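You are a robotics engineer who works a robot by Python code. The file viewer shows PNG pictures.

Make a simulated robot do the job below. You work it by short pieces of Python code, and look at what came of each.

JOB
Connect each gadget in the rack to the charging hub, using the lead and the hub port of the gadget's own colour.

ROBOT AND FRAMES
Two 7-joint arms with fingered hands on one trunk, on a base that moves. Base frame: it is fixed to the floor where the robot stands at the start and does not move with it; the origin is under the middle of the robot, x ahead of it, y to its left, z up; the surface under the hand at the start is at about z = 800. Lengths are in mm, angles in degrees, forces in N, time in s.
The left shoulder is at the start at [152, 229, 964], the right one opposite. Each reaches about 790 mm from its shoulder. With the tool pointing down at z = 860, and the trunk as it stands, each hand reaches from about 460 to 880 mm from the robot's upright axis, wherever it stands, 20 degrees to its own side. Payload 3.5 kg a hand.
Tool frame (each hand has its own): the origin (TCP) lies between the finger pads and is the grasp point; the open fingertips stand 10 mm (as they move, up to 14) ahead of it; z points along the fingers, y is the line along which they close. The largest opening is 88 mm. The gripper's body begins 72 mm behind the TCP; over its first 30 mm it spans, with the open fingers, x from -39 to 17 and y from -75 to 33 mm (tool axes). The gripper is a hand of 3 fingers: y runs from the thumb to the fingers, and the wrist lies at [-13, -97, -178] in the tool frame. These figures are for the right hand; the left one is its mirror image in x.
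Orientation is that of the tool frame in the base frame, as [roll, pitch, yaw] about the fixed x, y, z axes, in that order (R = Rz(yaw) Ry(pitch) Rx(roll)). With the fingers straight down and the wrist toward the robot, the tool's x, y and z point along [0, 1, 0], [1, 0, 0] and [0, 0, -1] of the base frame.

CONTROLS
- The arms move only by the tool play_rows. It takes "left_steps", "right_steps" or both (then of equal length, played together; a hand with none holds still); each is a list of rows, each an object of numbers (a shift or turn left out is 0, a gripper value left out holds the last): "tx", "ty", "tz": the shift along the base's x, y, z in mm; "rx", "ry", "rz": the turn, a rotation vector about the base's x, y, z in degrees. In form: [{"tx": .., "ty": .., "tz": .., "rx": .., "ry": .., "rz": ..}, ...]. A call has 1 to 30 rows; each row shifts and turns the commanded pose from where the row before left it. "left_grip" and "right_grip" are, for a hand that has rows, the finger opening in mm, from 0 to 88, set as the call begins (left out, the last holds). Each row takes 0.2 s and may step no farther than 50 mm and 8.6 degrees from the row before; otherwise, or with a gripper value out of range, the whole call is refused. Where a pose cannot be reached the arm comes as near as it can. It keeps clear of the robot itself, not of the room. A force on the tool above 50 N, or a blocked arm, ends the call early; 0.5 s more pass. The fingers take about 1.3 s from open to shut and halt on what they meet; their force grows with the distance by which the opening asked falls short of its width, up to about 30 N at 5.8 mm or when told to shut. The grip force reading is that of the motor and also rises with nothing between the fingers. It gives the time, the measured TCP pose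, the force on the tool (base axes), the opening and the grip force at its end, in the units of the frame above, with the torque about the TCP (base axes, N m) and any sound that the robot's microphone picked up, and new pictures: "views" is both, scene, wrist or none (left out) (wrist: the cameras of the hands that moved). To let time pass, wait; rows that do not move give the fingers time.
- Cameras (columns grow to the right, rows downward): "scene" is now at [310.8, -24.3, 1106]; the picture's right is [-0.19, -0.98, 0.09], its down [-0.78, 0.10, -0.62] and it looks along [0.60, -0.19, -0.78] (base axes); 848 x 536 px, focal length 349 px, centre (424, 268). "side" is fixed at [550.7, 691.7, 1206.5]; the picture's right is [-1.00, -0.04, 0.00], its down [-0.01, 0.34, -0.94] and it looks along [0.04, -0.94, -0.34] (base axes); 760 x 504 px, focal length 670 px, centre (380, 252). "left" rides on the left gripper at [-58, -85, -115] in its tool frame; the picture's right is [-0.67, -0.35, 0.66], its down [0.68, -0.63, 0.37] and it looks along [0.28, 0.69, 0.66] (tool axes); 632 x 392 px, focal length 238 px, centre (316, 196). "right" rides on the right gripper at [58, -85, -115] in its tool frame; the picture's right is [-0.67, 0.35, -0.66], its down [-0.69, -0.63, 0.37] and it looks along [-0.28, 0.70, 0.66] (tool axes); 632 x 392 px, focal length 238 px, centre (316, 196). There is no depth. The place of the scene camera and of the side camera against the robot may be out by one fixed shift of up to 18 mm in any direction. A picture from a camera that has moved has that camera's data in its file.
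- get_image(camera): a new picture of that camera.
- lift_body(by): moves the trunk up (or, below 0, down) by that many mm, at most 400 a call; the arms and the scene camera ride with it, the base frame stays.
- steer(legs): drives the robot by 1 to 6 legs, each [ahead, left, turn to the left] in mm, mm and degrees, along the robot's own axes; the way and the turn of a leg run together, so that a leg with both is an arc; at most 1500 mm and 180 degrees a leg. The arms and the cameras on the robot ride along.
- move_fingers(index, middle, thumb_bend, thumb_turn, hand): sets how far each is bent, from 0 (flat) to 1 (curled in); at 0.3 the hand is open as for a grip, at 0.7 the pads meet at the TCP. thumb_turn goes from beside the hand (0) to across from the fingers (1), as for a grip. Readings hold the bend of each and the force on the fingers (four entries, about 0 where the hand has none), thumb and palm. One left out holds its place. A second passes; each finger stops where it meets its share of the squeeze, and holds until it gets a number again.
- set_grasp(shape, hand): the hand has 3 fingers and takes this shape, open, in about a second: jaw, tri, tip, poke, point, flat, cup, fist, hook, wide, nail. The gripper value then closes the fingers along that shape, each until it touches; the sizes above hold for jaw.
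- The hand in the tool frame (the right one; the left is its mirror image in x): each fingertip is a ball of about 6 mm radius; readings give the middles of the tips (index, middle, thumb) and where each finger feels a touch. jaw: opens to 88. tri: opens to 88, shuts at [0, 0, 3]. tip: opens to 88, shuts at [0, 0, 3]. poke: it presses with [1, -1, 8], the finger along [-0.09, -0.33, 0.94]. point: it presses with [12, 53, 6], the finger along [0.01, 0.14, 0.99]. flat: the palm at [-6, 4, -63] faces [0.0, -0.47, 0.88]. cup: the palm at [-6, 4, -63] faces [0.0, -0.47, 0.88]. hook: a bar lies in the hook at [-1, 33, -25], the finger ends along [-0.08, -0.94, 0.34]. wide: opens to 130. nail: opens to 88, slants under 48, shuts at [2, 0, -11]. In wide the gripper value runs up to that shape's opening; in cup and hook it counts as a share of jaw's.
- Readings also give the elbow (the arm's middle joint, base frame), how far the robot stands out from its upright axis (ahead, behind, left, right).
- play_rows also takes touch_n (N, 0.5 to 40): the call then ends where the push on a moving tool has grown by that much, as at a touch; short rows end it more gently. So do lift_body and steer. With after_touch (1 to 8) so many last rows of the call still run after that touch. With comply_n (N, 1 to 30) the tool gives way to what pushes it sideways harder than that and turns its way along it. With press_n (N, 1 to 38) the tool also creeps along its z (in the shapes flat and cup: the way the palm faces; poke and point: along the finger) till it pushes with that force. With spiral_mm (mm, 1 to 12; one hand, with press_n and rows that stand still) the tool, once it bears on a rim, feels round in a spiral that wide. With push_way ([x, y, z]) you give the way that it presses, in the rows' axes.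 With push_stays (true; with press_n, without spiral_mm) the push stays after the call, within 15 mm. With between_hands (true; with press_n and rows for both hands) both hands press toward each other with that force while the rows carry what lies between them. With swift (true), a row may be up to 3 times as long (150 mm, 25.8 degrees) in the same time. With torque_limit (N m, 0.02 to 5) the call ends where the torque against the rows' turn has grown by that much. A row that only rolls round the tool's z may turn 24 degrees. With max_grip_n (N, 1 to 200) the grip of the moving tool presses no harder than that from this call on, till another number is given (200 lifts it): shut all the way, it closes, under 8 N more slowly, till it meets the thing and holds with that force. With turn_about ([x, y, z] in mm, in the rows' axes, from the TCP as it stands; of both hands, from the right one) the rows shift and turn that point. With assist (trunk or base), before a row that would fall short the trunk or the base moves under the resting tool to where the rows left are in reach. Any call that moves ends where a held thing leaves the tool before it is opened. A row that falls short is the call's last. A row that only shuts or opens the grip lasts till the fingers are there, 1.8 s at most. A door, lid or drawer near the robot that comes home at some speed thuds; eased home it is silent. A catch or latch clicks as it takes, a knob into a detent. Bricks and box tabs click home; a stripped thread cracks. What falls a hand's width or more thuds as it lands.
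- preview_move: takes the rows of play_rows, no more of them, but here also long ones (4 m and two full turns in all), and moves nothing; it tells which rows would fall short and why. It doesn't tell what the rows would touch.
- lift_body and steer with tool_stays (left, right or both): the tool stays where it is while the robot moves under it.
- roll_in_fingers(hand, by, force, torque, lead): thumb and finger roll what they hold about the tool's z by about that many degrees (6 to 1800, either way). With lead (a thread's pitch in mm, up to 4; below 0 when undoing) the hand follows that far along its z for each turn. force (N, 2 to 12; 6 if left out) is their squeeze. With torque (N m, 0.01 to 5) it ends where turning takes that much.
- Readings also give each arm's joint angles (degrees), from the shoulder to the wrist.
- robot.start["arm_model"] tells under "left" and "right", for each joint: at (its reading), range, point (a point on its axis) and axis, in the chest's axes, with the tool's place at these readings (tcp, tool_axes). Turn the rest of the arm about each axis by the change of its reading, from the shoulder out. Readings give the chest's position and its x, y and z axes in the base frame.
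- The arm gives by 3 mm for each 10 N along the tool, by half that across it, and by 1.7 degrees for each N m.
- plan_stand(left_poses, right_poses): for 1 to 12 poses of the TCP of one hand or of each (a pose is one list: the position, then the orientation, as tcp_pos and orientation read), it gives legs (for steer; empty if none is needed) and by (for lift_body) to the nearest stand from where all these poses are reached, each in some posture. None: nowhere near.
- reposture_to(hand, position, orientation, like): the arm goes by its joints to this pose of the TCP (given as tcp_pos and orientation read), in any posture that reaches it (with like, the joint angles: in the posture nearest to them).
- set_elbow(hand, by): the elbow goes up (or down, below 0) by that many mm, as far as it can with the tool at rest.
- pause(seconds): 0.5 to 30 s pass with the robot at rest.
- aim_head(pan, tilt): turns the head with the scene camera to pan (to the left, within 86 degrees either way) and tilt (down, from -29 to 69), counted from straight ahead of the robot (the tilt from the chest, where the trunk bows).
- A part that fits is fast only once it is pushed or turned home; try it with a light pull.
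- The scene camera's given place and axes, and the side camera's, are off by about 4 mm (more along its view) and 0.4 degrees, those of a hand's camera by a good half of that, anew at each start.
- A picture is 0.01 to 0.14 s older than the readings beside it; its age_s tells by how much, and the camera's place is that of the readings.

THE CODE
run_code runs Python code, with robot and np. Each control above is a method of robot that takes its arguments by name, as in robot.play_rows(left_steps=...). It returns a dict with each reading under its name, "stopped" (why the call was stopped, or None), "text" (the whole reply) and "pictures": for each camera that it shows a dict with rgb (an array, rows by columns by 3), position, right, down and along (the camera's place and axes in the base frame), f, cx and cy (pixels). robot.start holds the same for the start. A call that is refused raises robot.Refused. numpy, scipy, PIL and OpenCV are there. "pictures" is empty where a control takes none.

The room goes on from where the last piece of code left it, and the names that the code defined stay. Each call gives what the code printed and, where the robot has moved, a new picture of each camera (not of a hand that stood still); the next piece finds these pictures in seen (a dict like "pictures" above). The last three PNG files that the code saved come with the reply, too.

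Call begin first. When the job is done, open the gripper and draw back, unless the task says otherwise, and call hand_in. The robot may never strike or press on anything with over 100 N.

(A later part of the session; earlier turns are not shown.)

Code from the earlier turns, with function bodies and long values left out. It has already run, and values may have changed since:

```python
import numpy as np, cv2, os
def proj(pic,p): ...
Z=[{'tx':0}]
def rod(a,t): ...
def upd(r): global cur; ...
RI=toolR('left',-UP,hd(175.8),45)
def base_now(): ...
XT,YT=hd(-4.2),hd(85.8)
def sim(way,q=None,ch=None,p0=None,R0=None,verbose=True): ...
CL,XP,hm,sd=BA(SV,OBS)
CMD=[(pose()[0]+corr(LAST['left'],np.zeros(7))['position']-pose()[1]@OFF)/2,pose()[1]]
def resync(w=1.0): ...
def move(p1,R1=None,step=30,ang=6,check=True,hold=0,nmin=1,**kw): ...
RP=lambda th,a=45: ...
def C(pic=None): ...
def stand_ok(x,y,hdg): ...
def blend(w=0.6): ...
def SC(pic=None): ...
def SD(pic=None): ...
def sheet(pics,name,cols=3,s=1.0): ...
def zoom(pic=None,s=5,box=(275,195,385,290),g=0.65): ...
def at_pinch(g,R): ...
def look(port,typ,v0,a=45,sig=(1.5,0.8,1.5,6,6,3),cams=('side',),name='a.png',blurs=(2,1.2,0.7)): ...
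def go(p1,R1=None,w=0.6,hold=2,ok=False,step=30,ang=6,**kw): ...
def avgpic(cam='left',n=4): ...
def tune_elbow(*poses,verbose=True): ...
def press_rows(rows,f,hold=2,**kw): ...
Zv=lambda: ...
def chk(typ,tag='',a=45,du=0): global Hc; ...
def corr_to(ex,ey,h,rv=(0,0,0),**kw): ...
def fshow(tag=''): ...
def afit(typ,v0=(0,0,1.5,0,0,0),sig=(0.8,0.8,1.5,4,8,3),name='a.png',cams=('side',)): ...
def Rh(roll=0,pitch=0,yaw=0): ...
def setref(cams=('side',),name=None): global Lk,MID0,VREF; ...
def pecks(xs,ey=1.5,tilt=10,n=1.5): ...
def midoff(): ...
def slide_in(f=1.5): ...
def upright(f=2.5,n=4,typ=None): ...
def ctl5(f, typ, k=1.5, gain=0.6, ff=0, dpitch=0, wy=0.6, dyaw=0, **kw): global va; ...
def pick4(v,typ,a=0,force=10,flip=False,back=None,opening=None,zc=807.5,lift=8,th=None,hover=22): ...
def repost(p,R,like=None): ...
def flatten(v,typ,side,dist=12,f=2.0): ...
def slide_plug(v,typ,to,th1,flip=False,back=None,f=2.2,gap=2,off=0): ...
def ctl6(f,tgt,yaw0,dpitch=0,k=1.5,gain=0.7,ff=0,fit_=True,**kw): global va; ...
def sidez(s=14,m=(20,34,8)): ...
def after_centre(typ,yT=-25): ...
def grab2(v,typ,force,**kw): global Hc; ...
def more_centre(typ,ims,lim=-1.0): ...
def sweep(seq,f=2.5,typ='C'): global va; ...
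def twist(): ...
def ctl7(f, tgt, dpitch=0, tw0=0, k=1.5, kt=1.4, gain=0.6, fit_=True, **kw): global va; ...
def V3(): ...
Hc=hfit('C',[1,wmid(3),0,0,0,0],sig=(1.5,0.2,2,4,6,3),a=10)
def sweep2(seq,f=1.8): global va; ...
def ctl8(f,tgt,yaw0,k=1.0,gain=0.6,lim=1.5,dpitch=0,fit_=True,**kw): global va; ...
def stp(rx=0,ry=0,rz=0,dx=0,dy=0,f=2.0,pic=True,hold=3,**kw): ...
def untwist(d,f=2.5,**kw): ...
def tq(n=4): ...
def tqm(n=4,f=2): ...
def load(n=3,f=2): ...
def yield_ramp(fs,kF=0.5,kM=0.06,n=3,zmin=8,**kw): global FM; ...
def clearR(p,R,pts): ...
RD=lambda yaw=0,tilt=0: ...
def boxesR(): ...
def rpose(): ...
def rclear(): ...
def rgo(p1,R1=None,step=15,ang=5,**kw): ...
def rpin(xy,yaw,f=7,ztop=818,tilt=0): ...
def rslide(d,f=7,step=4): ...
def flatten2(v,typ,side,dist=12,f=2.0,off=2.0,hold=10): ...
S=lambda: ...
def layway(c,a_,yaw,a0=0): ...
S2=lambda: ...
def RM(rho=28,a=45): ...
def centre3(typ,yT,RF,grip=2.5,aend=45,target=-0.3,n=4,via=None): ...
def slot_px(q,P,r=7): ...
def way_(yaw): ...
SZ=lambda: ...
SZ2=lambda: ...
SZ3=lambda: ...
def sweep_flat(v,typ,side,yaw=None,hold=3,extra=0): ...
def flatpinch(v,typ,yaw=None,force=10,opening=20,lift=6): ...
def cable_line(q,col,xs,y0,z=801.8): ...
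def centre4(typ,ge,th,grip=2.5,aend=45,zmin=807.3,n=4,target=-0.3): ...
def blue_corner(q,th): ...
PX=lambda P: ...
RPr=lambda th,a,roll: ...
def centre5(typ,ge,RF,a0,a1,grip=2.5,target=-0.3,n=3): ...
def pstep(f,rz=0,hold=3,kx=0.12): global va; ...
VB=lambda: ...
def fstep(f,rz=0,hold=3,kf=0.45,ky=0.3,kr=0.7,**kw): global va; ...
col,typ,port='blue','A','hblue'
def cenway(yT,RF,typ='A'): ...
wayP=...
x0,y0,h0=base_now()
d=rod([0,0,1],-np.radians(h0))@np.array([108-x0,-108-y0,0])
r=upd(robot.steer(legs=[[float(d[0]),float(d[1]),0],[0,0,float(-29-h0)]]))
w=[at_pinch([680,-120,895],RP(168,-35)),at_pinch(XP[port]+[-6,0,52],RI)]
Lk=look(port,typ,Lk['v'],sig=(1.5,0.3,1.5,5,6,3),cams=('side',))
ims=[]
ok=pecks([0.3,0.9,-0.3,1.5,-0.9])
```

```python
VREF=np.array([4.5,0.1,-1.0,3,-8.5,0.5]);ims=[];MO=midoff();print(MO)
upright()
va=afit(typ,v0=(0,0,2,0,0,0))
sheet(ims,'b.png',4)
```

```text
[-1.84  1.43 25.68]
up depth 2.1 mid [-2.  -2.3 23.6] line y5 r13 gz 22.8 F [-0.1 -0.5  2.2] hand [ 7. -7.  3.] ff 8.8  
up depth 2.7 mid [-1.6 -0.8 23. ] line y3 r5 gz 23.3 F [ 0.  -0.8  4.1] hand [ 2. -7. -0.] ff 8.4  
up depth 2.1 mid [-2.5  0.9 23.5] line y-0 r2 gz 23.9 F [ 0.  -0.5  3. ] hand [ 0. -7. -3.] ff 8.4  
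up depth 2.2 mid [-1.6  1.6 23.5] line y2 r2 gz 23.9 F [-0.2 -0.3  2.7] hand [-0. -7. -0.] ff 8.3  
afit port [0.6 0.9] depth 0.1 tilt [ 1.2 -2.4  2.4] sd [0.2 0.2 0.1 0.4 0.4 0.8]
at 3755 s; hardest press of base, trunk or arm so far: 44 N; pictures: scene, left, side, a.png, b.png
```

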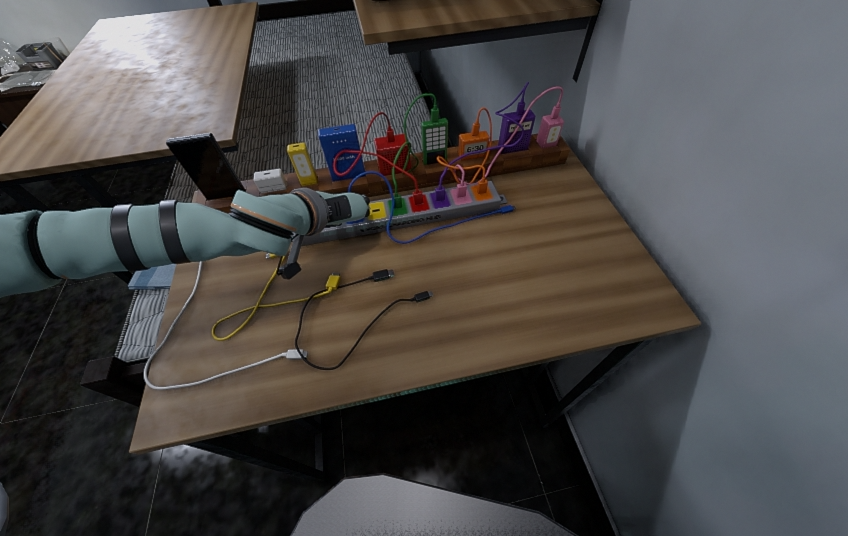

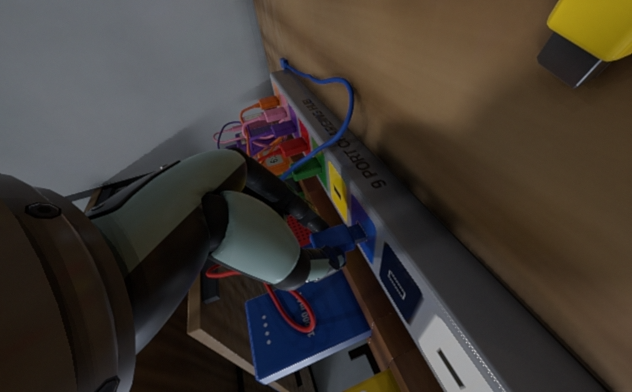

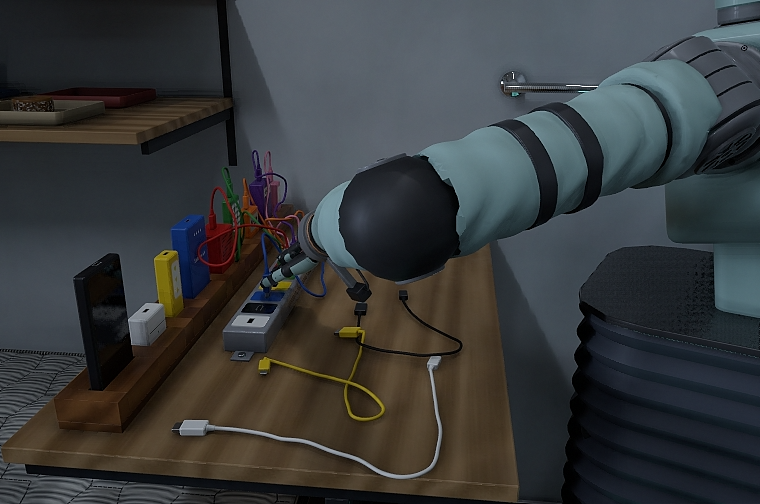

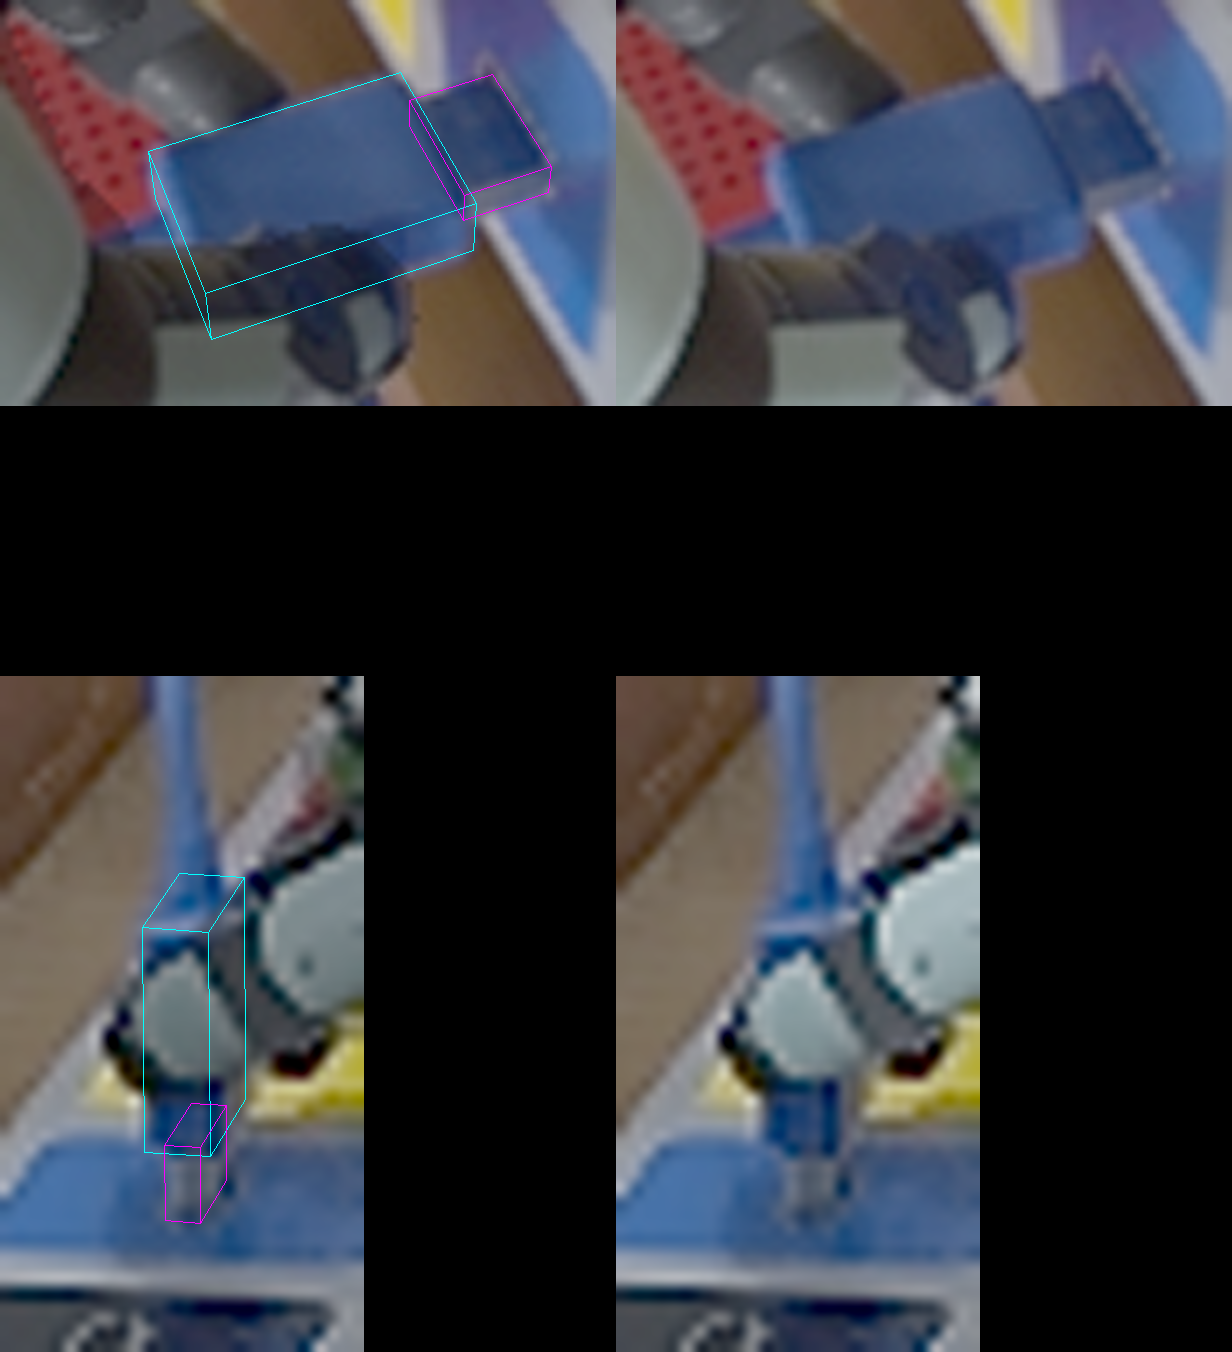

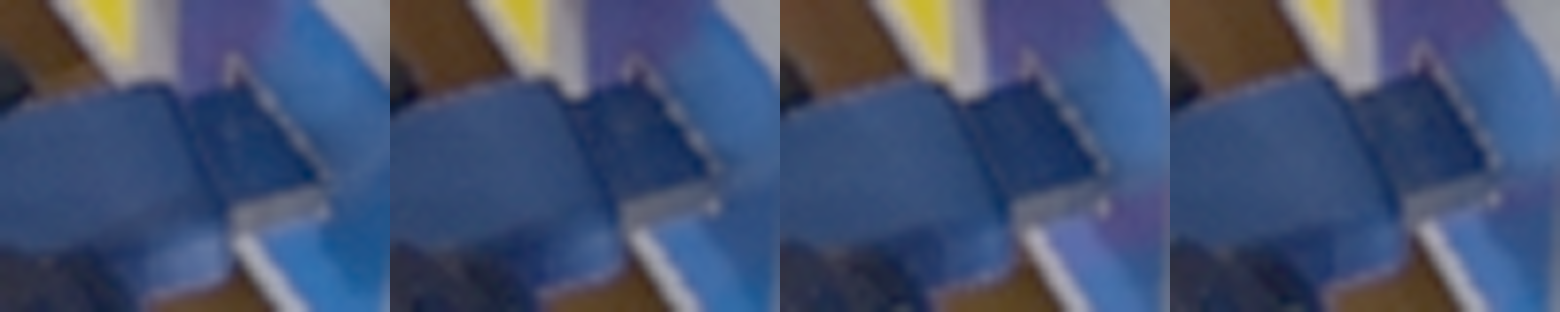

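```python
ims=[]
for i in range(6):
    if ctl5(3.0,typ,dpitch=4,wy=0.4) or abs(va[4])>9 or abs(va[3])>8: break
sheet(ims,'b.png',3);print(cur['left_joint angles'],cur['left_elbow'])
```

```text
f3.0 mid [-1.1  2.2 24.1] line y1 r1 gz 24.5 F [ 0.2 -0.9  3.6] hand [-1. -3. -1.] ff 8.3  
afit port [0.5 0.8] depth -0.2 tilt [ 1.1 -0.2  4.2] sd [0.2 0.1 0.1 0.4 0.4 0.8]
f3.0 mid [-1.2  3.1 24.5] line y-0 r-1 gz 24.9 F [0.5 0.  2.7] hand [-3.  1. -3.] ff 8.2  
afit port [0.4 0.8] depth -0.3 tilt [0.1 0.7 3.6] sd [0.2 0.2 0.1 0.5 0.5 0.8]
f3.0 mid [-2.3  2.8 24. ] line y-2 r-1 gz 24.4 F [0.5 0.3 3.3] hand [-3.  5. -4.] ff 8.4  
afit port [0.5 0.7] depth -0.1 tilt [ 0.8 -1.1  2.5] sd [0.2 0.2 0.1 0.5 0.5 0.7]
f3.0 mid [-1.5  2.4 24. ] line y-2 r-0 gz 24.4 F [ 0.5 -0.5  3.6] hand [-3.  9. -5.] ff 8.5  
afit port [0.1 0.7] depth -0.0 tilt [0.3 1.8 3.7] sd [0.2 0.2 0.1 0.7 0.6 0.7]
f3.0 mid [-2.7  2.9 23.9] line y-4 r-2 gz 24.3 F [ 0.6 -0.   3.1] hand [-4. 13. -6.] ff 8.3  
afit port [-0.3  0.6] depth 0.1 tilt [0.9 1.9 1.2] sd [0.2 0.2 0.2 1.  0.9 0.7]
f3.0 mid [-2.7  3.5 24.1] line y-4 r-3 gz 24.5 F [ 0.4 -0.2  3.1] hand [-5. 17. -7.] ff 8.4  
afit port [-0.6  0.3] depth 0.9 tilt [0.5 4.  2.1] sd [0.2 0.2 0.2 1.3 1.2 0.8]
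[89.9, 77.5, -104.2, 103.8, 85.2, -8.3, -25.8] [567.9, 183.2, 1167.0]
at 3764 s; hardest press of base, trunk or arm so far: 44 N; pictures: scene, left, side, b.png
```

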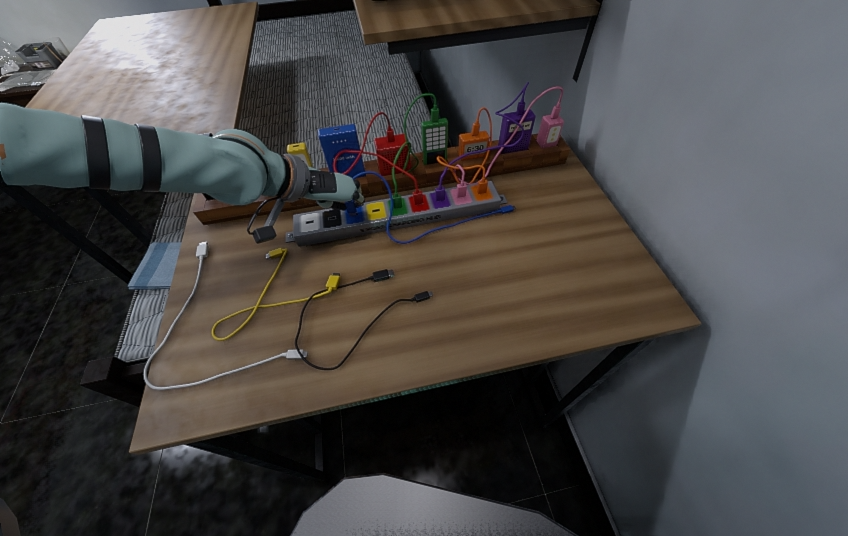

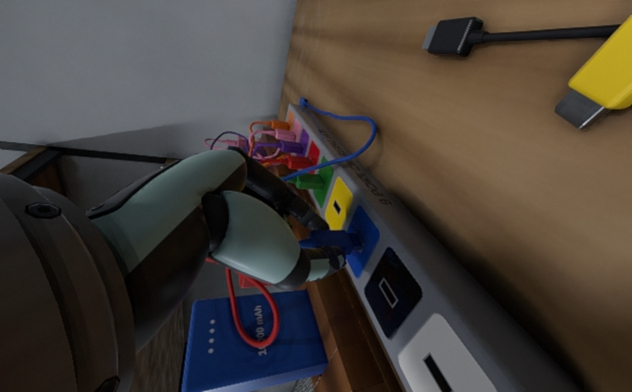

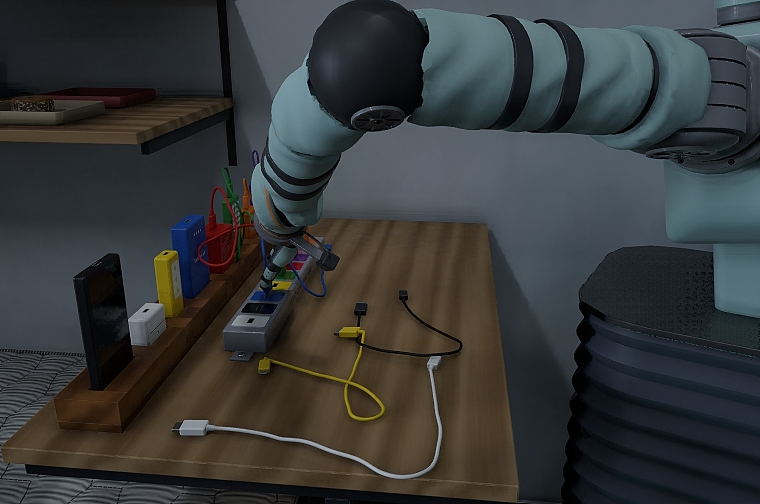

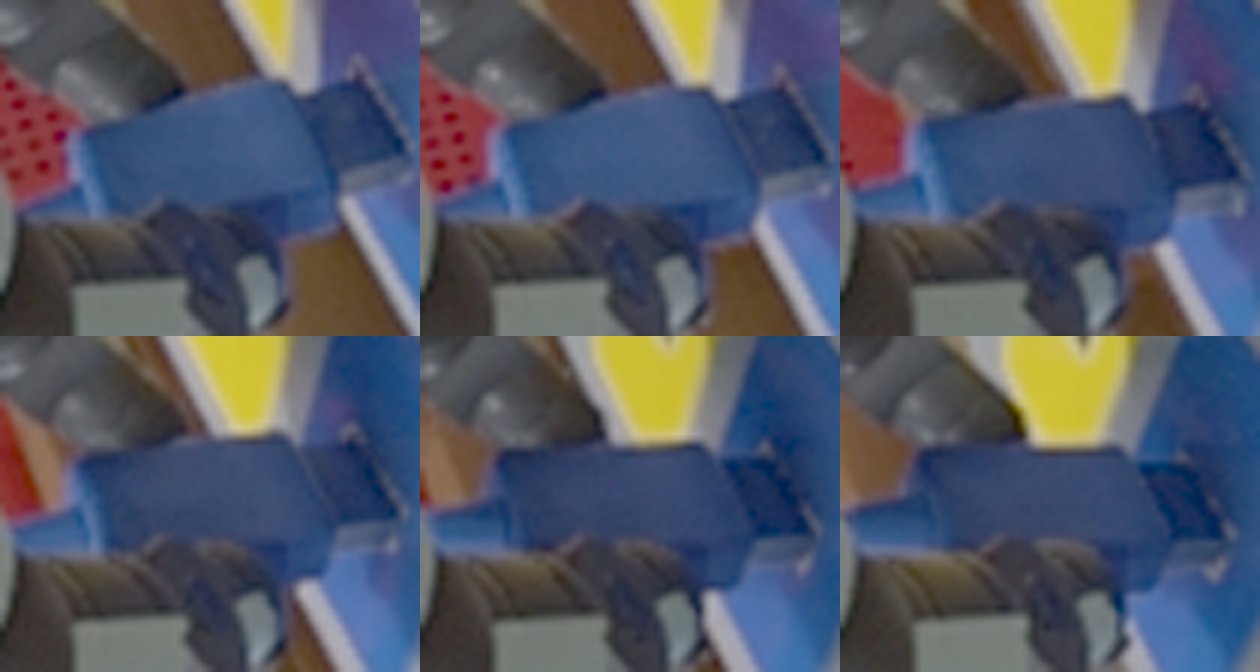

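```python
ims=[]
press_rows([],3,hold=4,left_grip=0,max_grip_n=11);fshow('firm')
va=afit(typ,v0=np.r_[0,0.5,0.8,0,2,0],sig=(0.3,0.3,1.5,4,8,4),name=None)
for f in (5.5,8,10.5,12.5):
    if ctl5(f,typ,wy=0.3) or abs(va[4])>8 or abs(va[3])>7: break
sheet(ims,'b.png',3);print(cur['left_joint angles'],cur['left_elbow'])
```

```text
firm mid [-2.8  3.1 24.5] line y-4 r-3 gz 24.8 F [ 1.  -0.4  2.9] hand [-5. 17. -7.] ff 10.9  
afit port [-0.4  0.3] depth 0.7 tilt [-2.7  0.4 -1. ] sd [0.2 0.2 0.3 1.1 1.1 0.8]
f5.5 mid [-3.1  4.2 24.1] line y-7 r-1 gz 24.5 F [0.7 0.6 5.3] hand [-4. 17. -6.] ff 10.6  
afit port [-0.7  0.2] depth 0.7 tilt [-0.3  2.7 -1.1] sd [0.2 0.2 0.2 1.3 1.2 0.8]
f8.0 mid [-3.6  2.5 23.9] line y-6 r1 gz 23.7 F [0.8 1.8 7.6] hand [-3. 17. -6.] ff 9.8  
afit port [-0.9 -0. ] depth 0.5 tilt [-2.4 -1.9 -1. ] sd [0.2 0.2 0.3 1.2 1.2 0.9]
f10.5 mid [-3.5  1.8 23.1] line y-5 r4 gz 22.9 F [ 0.4  1.7 10.4] hand [ 0. 17. -5.] ff 10.2  
afit port [-0.8 -0.2] depth 0.0 tilt [-3.  -3.8 -1.1] sd [0.2 0.2 0.4 1.3 1.4 1. ]
f12.5 mid [-3.   1.6 22.8] line y-3 r4 gz 22.4 F [ 0.4  0.8 11.8] hand [ 4. 17. -4.] ff 10.3  
afit port [-1.  -0.2] depth -0.2 tilt [ 1.5 -0.8  0.2] sd [0.2 0.2 0.3 1.2 1.2 1. ]
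[91.1, 74.7, -102.0, 103.7, 77.9, -21.4, -11.6] [573.8, 169.1, 1166.1]
at 3771 s; hardest press of base, trunk or arm so far: 44 N; pictures: scene, left, side, b.png
```

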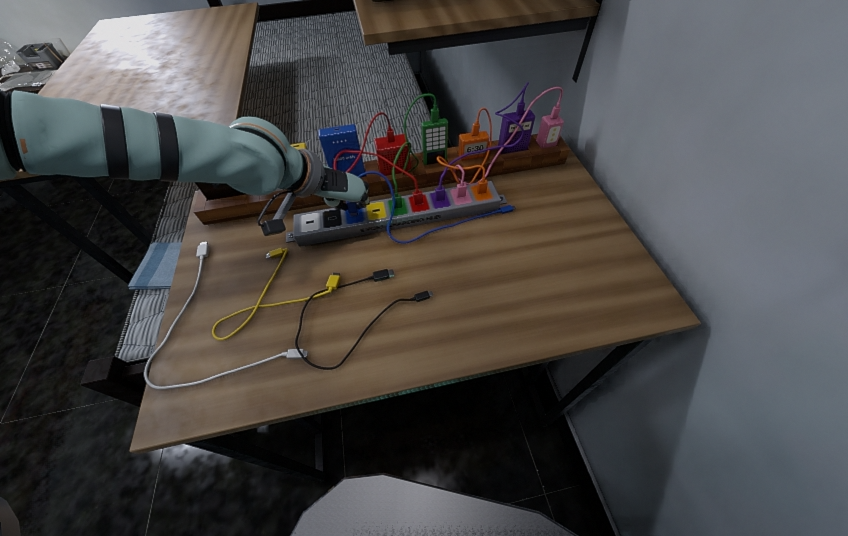

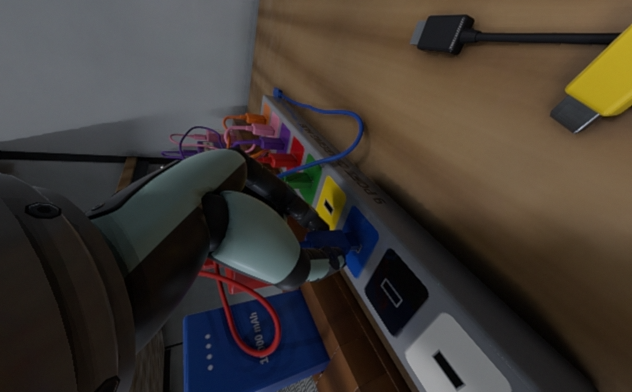

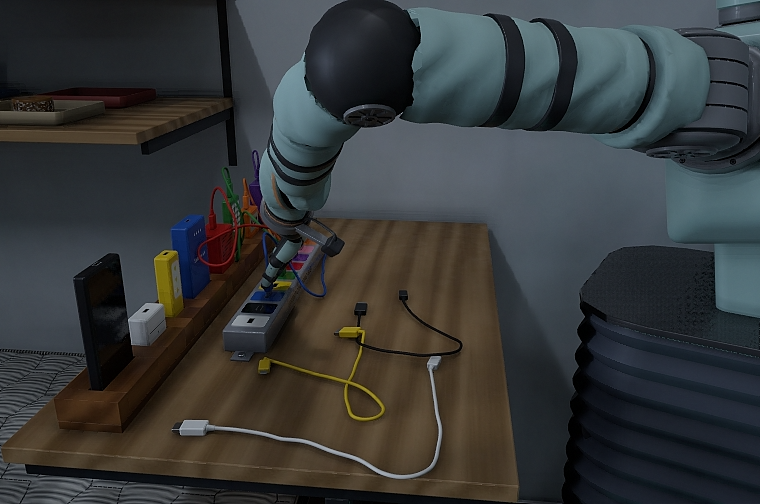

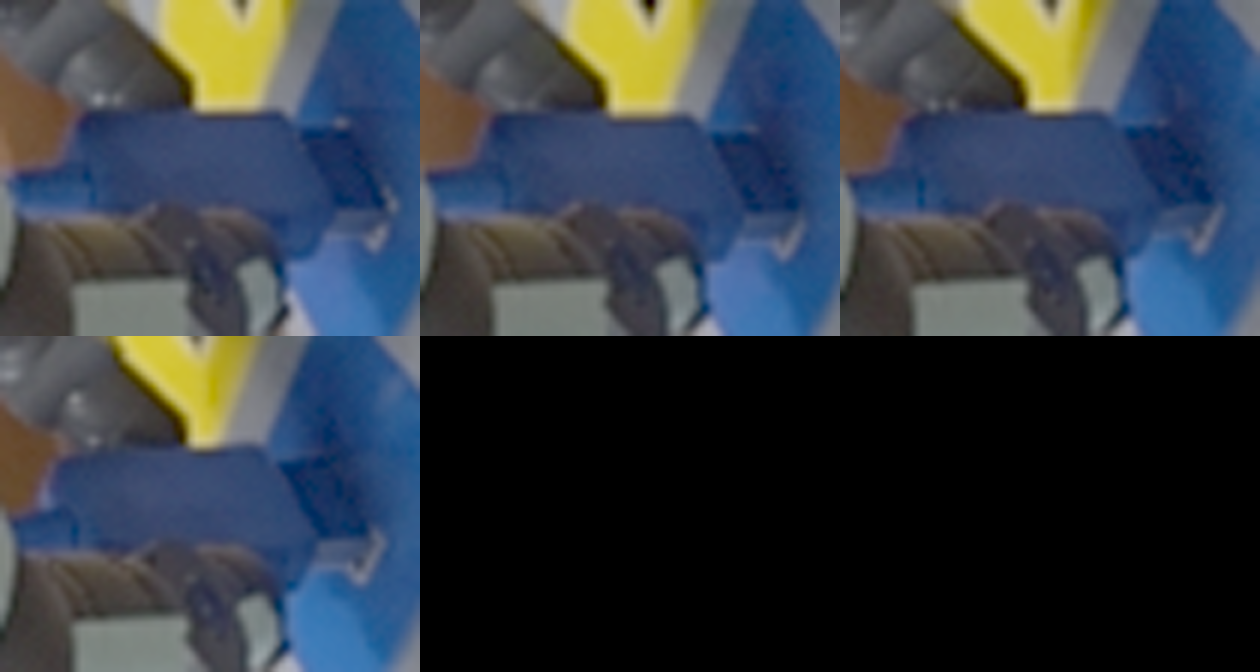

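```python
ims=[]
stp(f=5,pic=False,rx=-2);stp(f=2,pic=False,rx=-2)
va=afit(typ,v0=np.r_[-0.5,0,0.5,0,0,0],sig=(1,1,1.5,4,8,4),name='a.png')
q=C(avgpic(n=4));u,v_=proj(q,XP[port]);s_=SD(avgpic('side',4));u2,v2=proj(s_,XP[port]);sc=SC(avgpic('scene',4));u3,v3=proj(sc,XP[port])
sheet([zoom(q,14,(int(u)-25,int(v_)-22,int(u)+20,int(v_)+22),0.45),zoom(s_,18,(int(u2)-16,int(v2)-22,int(u2)+16,int(v2)+12),0.5),zoom(sc,18,(int(u3)-16,int(v3)-20,int(u3)+16,int(v3)+14),0.5)],'b.png',3)
```

```text
(-2.0,0.0,0.0|0.0,0.0) f5.0 tw -1.2 mid [-2.9  1.4 23.7] line y-1 r1 gz 23.7 F [0.5 0.7 5.4] hand [ 2. 17. -4.] ff 10.1  
(-2.0,0.0,0.0|0.0,0.0) f2.0 tw -0.6 mid [-2.9  1.3 24. ] line y-3 r-1 gz 24.1 F [0.3 0.9 2.3] hand [-0. 17. -5.] ff 9.8  
afit port [-2.7  0.1] depth -0.2 tilt [-0.4  4.5  4.2] sd [0.3 0.3 0.3 1.3 1.3 0.8]
at 3773 s; hardest press of base, trunk or arm so far: 44 N; pictures: scene, left, side, a.png, b.png
```

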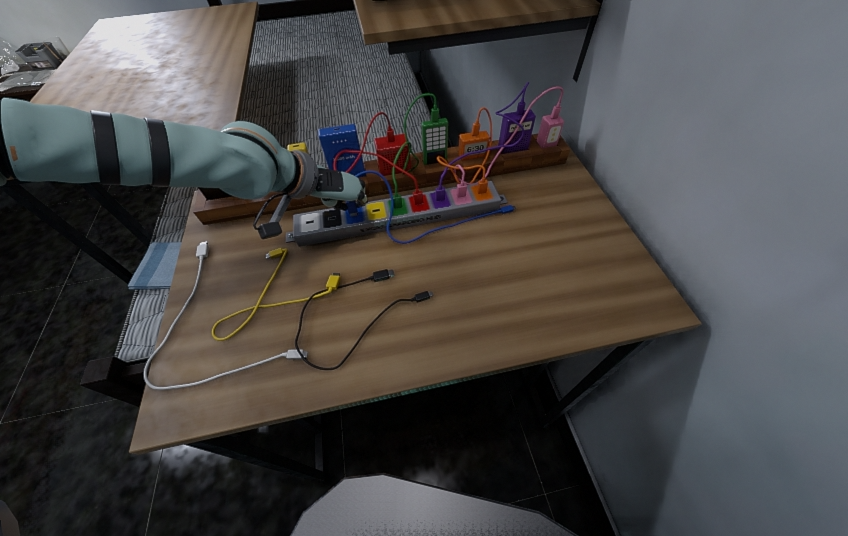

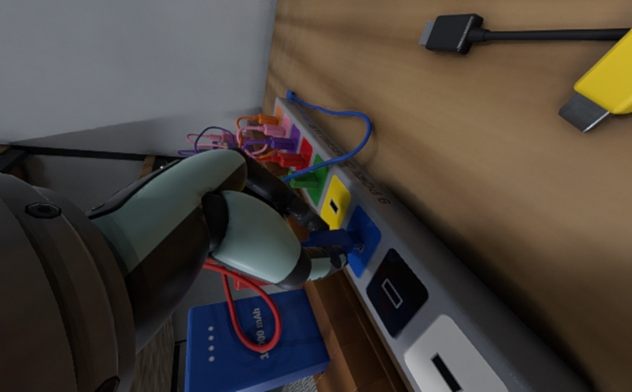

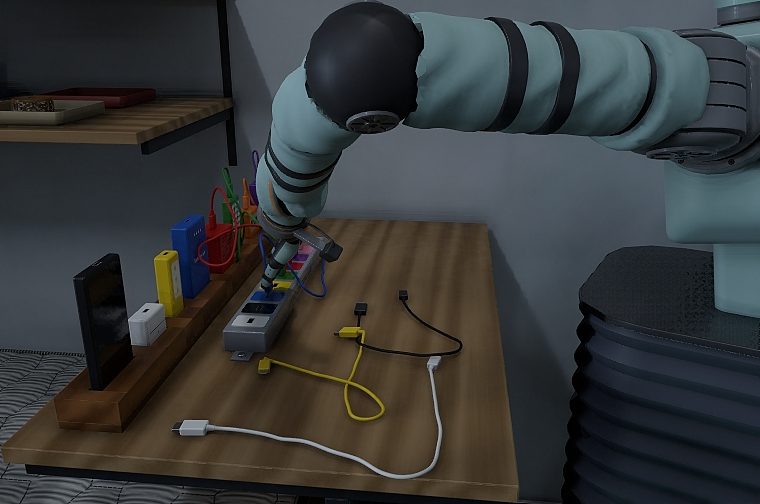

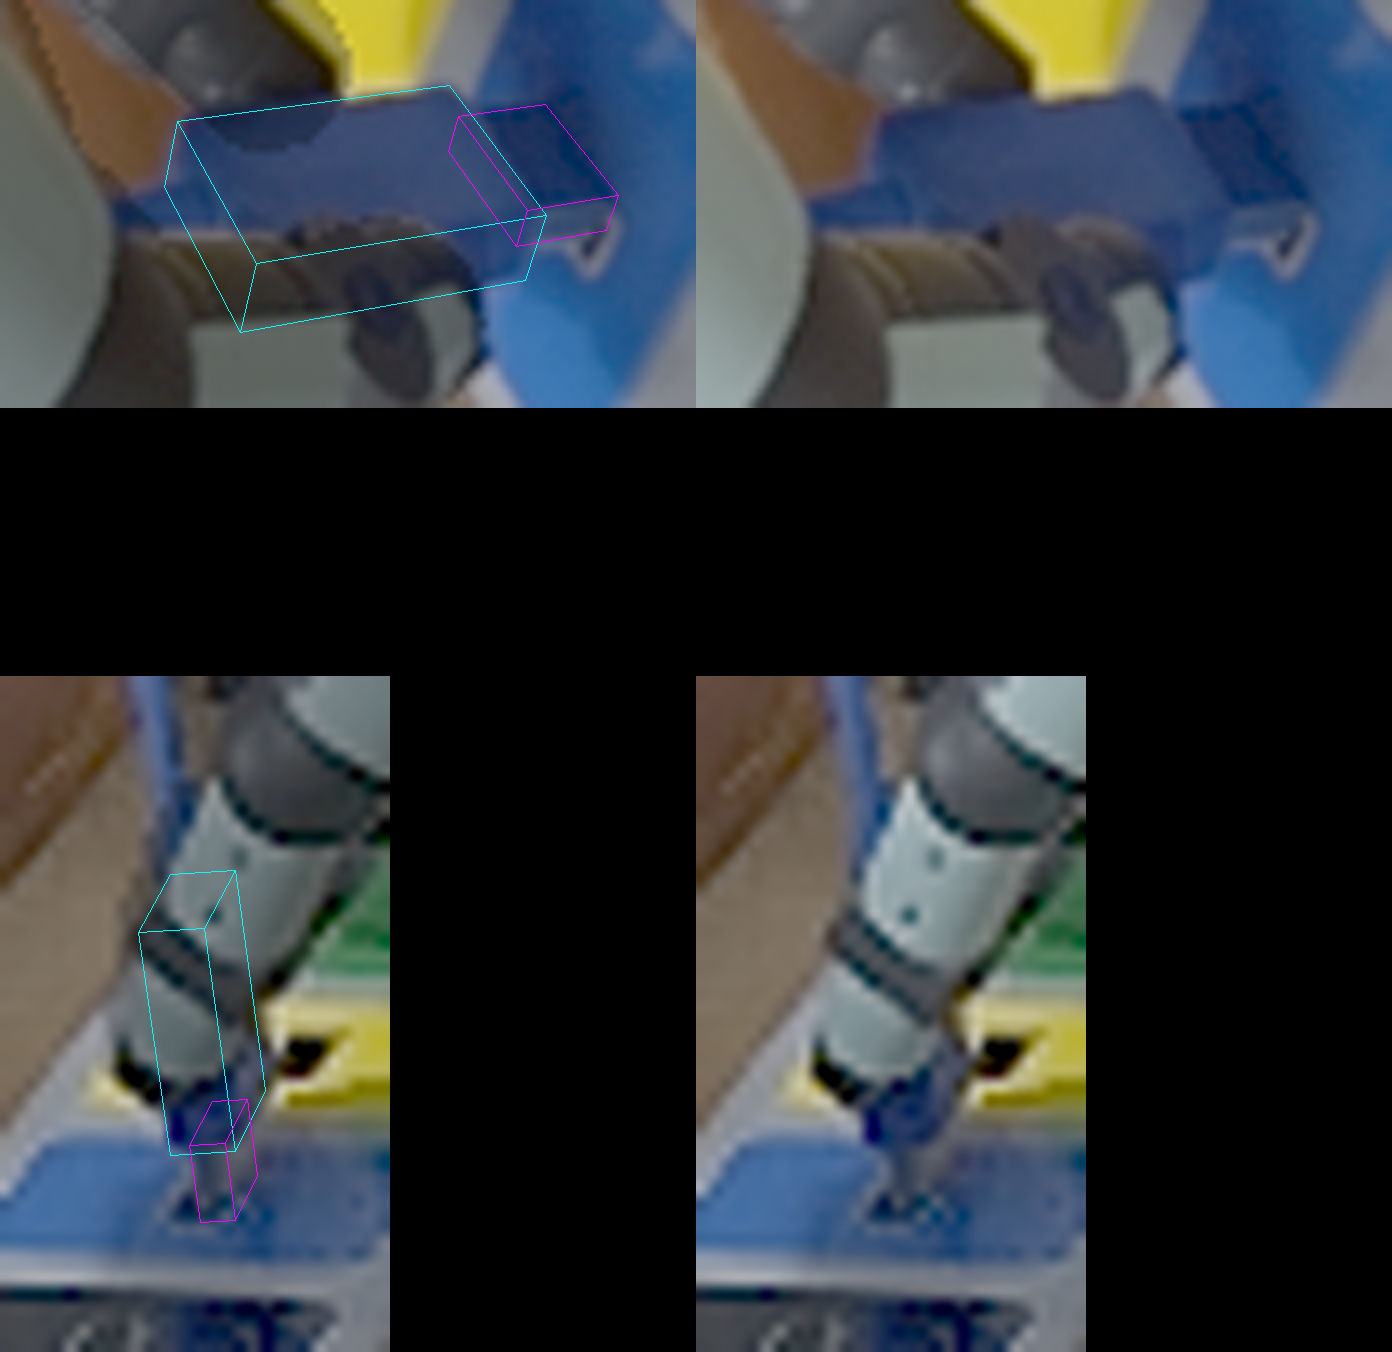

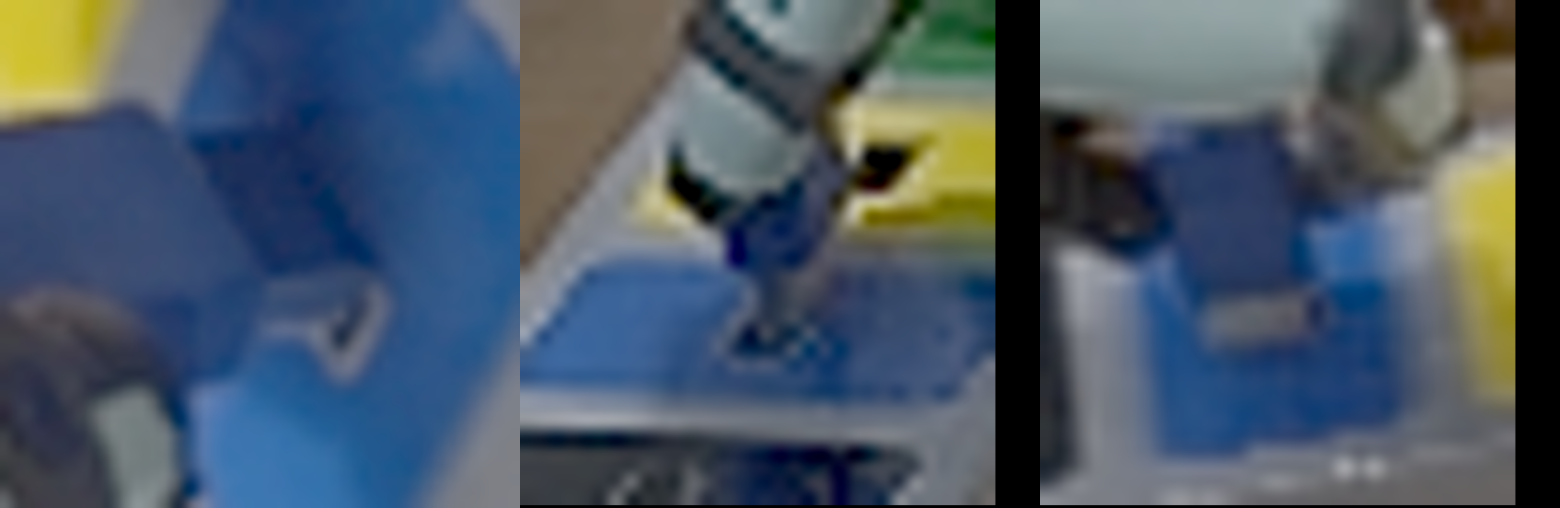

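```python
r=upd(robot.play_rows(left_steps=Z*3,press_n=1,push_way=[0,0,-1],views='wrist'));blend(1.0)
move(CMD[0]+[2,0,7],step=2,hold=2,views='wrist');blend(0.5)
tune_elbow(tuple(CMD),at_pinch(XP[port]+[0,0,22],Rh(10,17,-5)))
Lk=look(port,typ,np.array([3.5,0,-1.0,-4,12,0]),sig=(1.5,0.4,1.5,5,6,3),cams=('side',));print(cur['left_fingertips'],cur['left_touch'])
```

```text
elbow: q3 -60 score 58 dz -87 [ 61  74 -61 104  84 -38 -22] 1091
cam fix [ 0.24 -0.69 -0.78] 3 rms 0.11
hand [ 1.85  0.1  -2.48 -8.1   8.55 -3.74] shift [-0.36 -0.11  0.05] | tip-port (x,y,z) [-0.84, 0.51, 6.79] tilt [4.69 7.91 3.2 ] tool-cmd [ 0.52 -0.41 -0.65]
[[-0.3, 10.8, 2.8], [8.0, -2.1, -49.6], [0.7, -12.4, 1.9]] [[0.1, 7.6, 2.6], None, [0.0, -8.6, 1.6]]
at 3776 s; hardest press of base, trunk or arm so far: 44 N; pictures: scene, left, side, a.png
```

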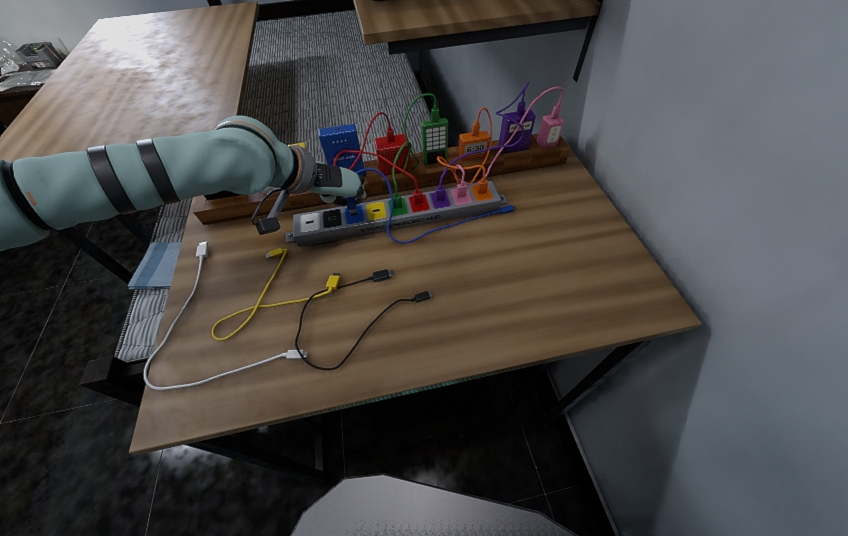

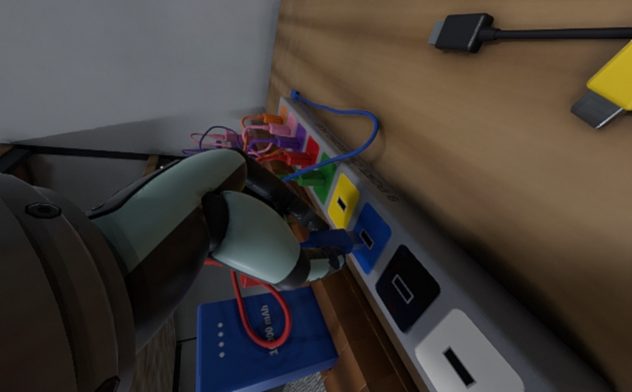

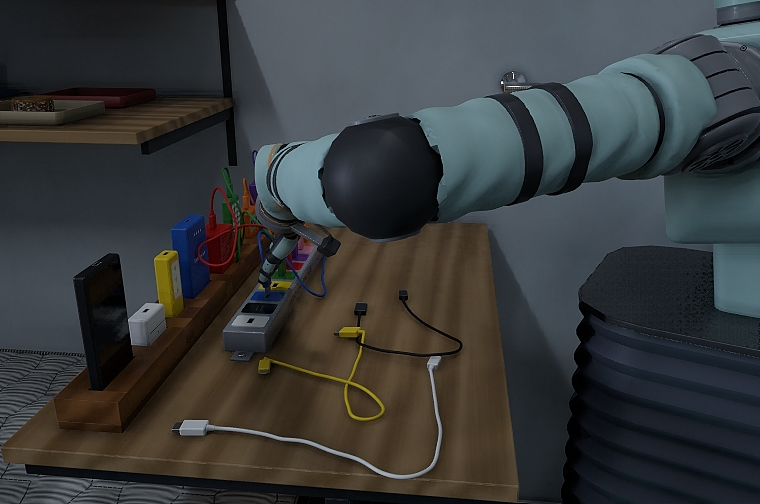

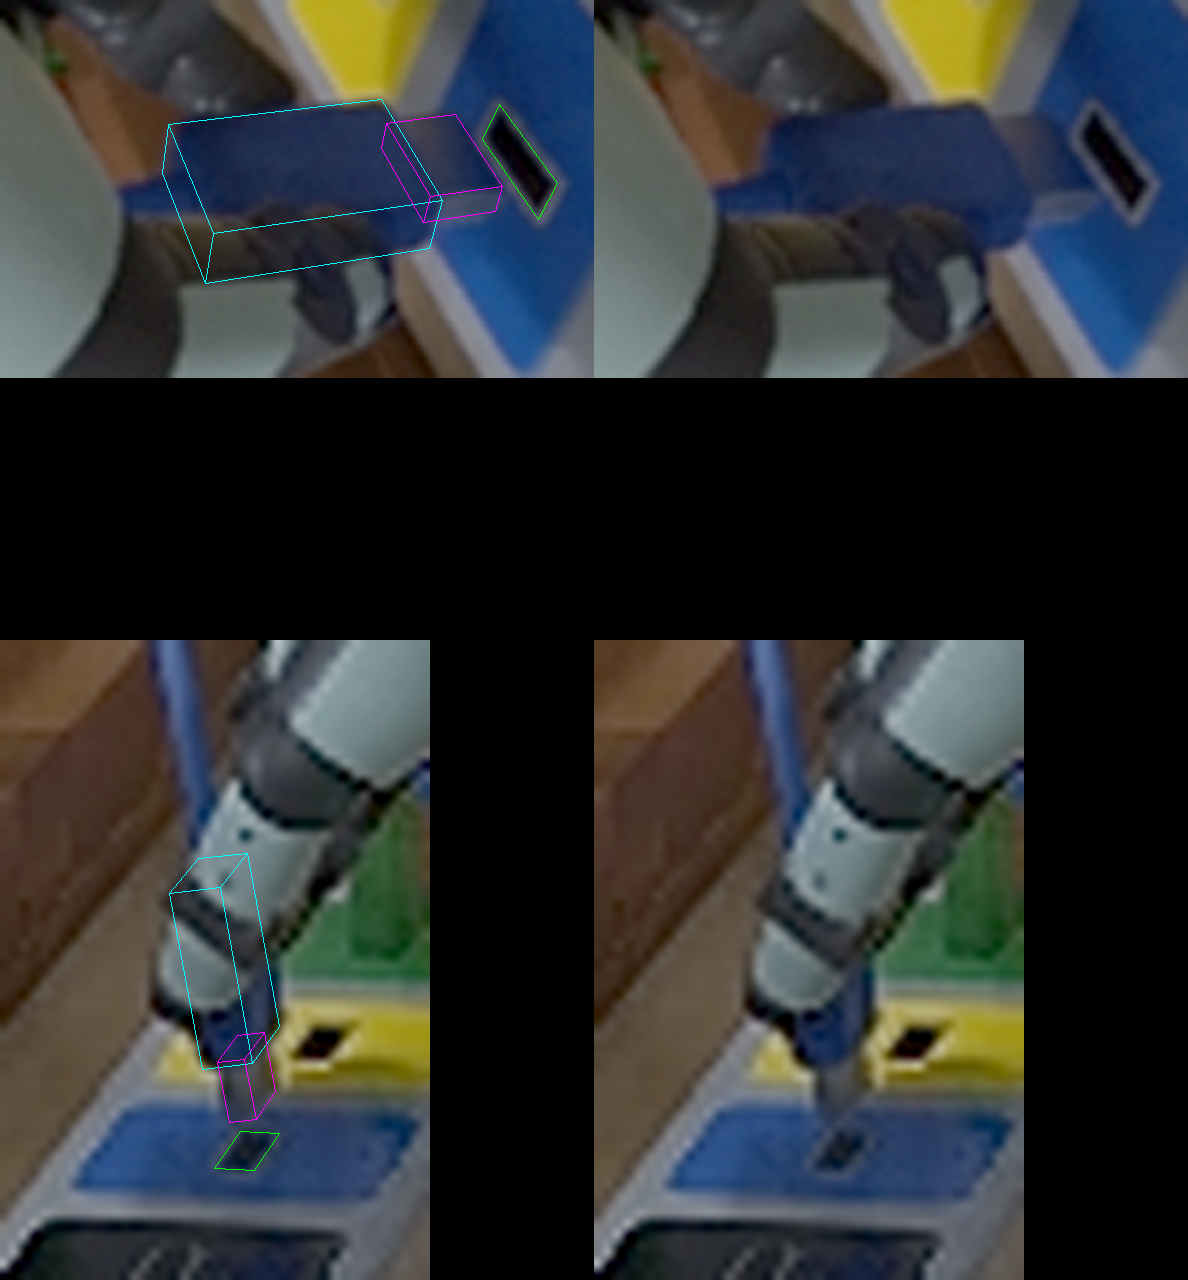

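```python
corr_to(0,0.5,7,rv=-YT*7)
Lk=look(port,typ,Lk['v'],sig=(1.5,0.4,1.5,4,6,3),cams=('side',));VREF=Lk['v'].copy()
corr_to(0,1.5,4,rv=XT*(11-Lk['ang'][0]))
ims=[];ok=pecks([0.2,0.8,-0.4,1.4,-1.0]);print(ok)
if ok:
    MO=midoff();print(MO);slide_in()
    va=afit(typ,v0=(0,0,1.5,10,0,0),name='c.png')
sheet(ims,'b.png',4)
```

```text
cam fix [-0.45 -0.55 -0.06] 3 rms 0.06
hand [ 1.45  0.07 -2.37 -7.39  6.03 -5.73] shift [-0.02  0.02 -0.  ] | tip-port (x,y,z) [-1.57, 0.19, 7.64] tilt [5.99 3.5  2.63] tool-cmd [-0.06 -1.36 -0.51]
peck 0.2 air [0.2 1.2 2. ] down [ 0.2  1.4 -0.4] corner -1.4 F [-0.3 -0.1 -0.3]
True
[-2.31  1.41 23.55]
slide e [ 0.1  1.  -0.8] F [0.1 0.2 1.1]
slide e [-0.7  0.  -0.8] F [-0.   0.5  1.7]
slide e [-0.4 -0.5 -0.8] F [0.1 1.3 0.4]
afit port [-0.   0.4] depth 0.5 tilt [11.2  0.6  2.3] sd [0.2 0.2 0.1 0.7 0.6 0.6]
at 3788 s; hardest press of base, trunk or arm so far: 44 N; pictures: scene, left, side, a.png, c.png, b.png
```

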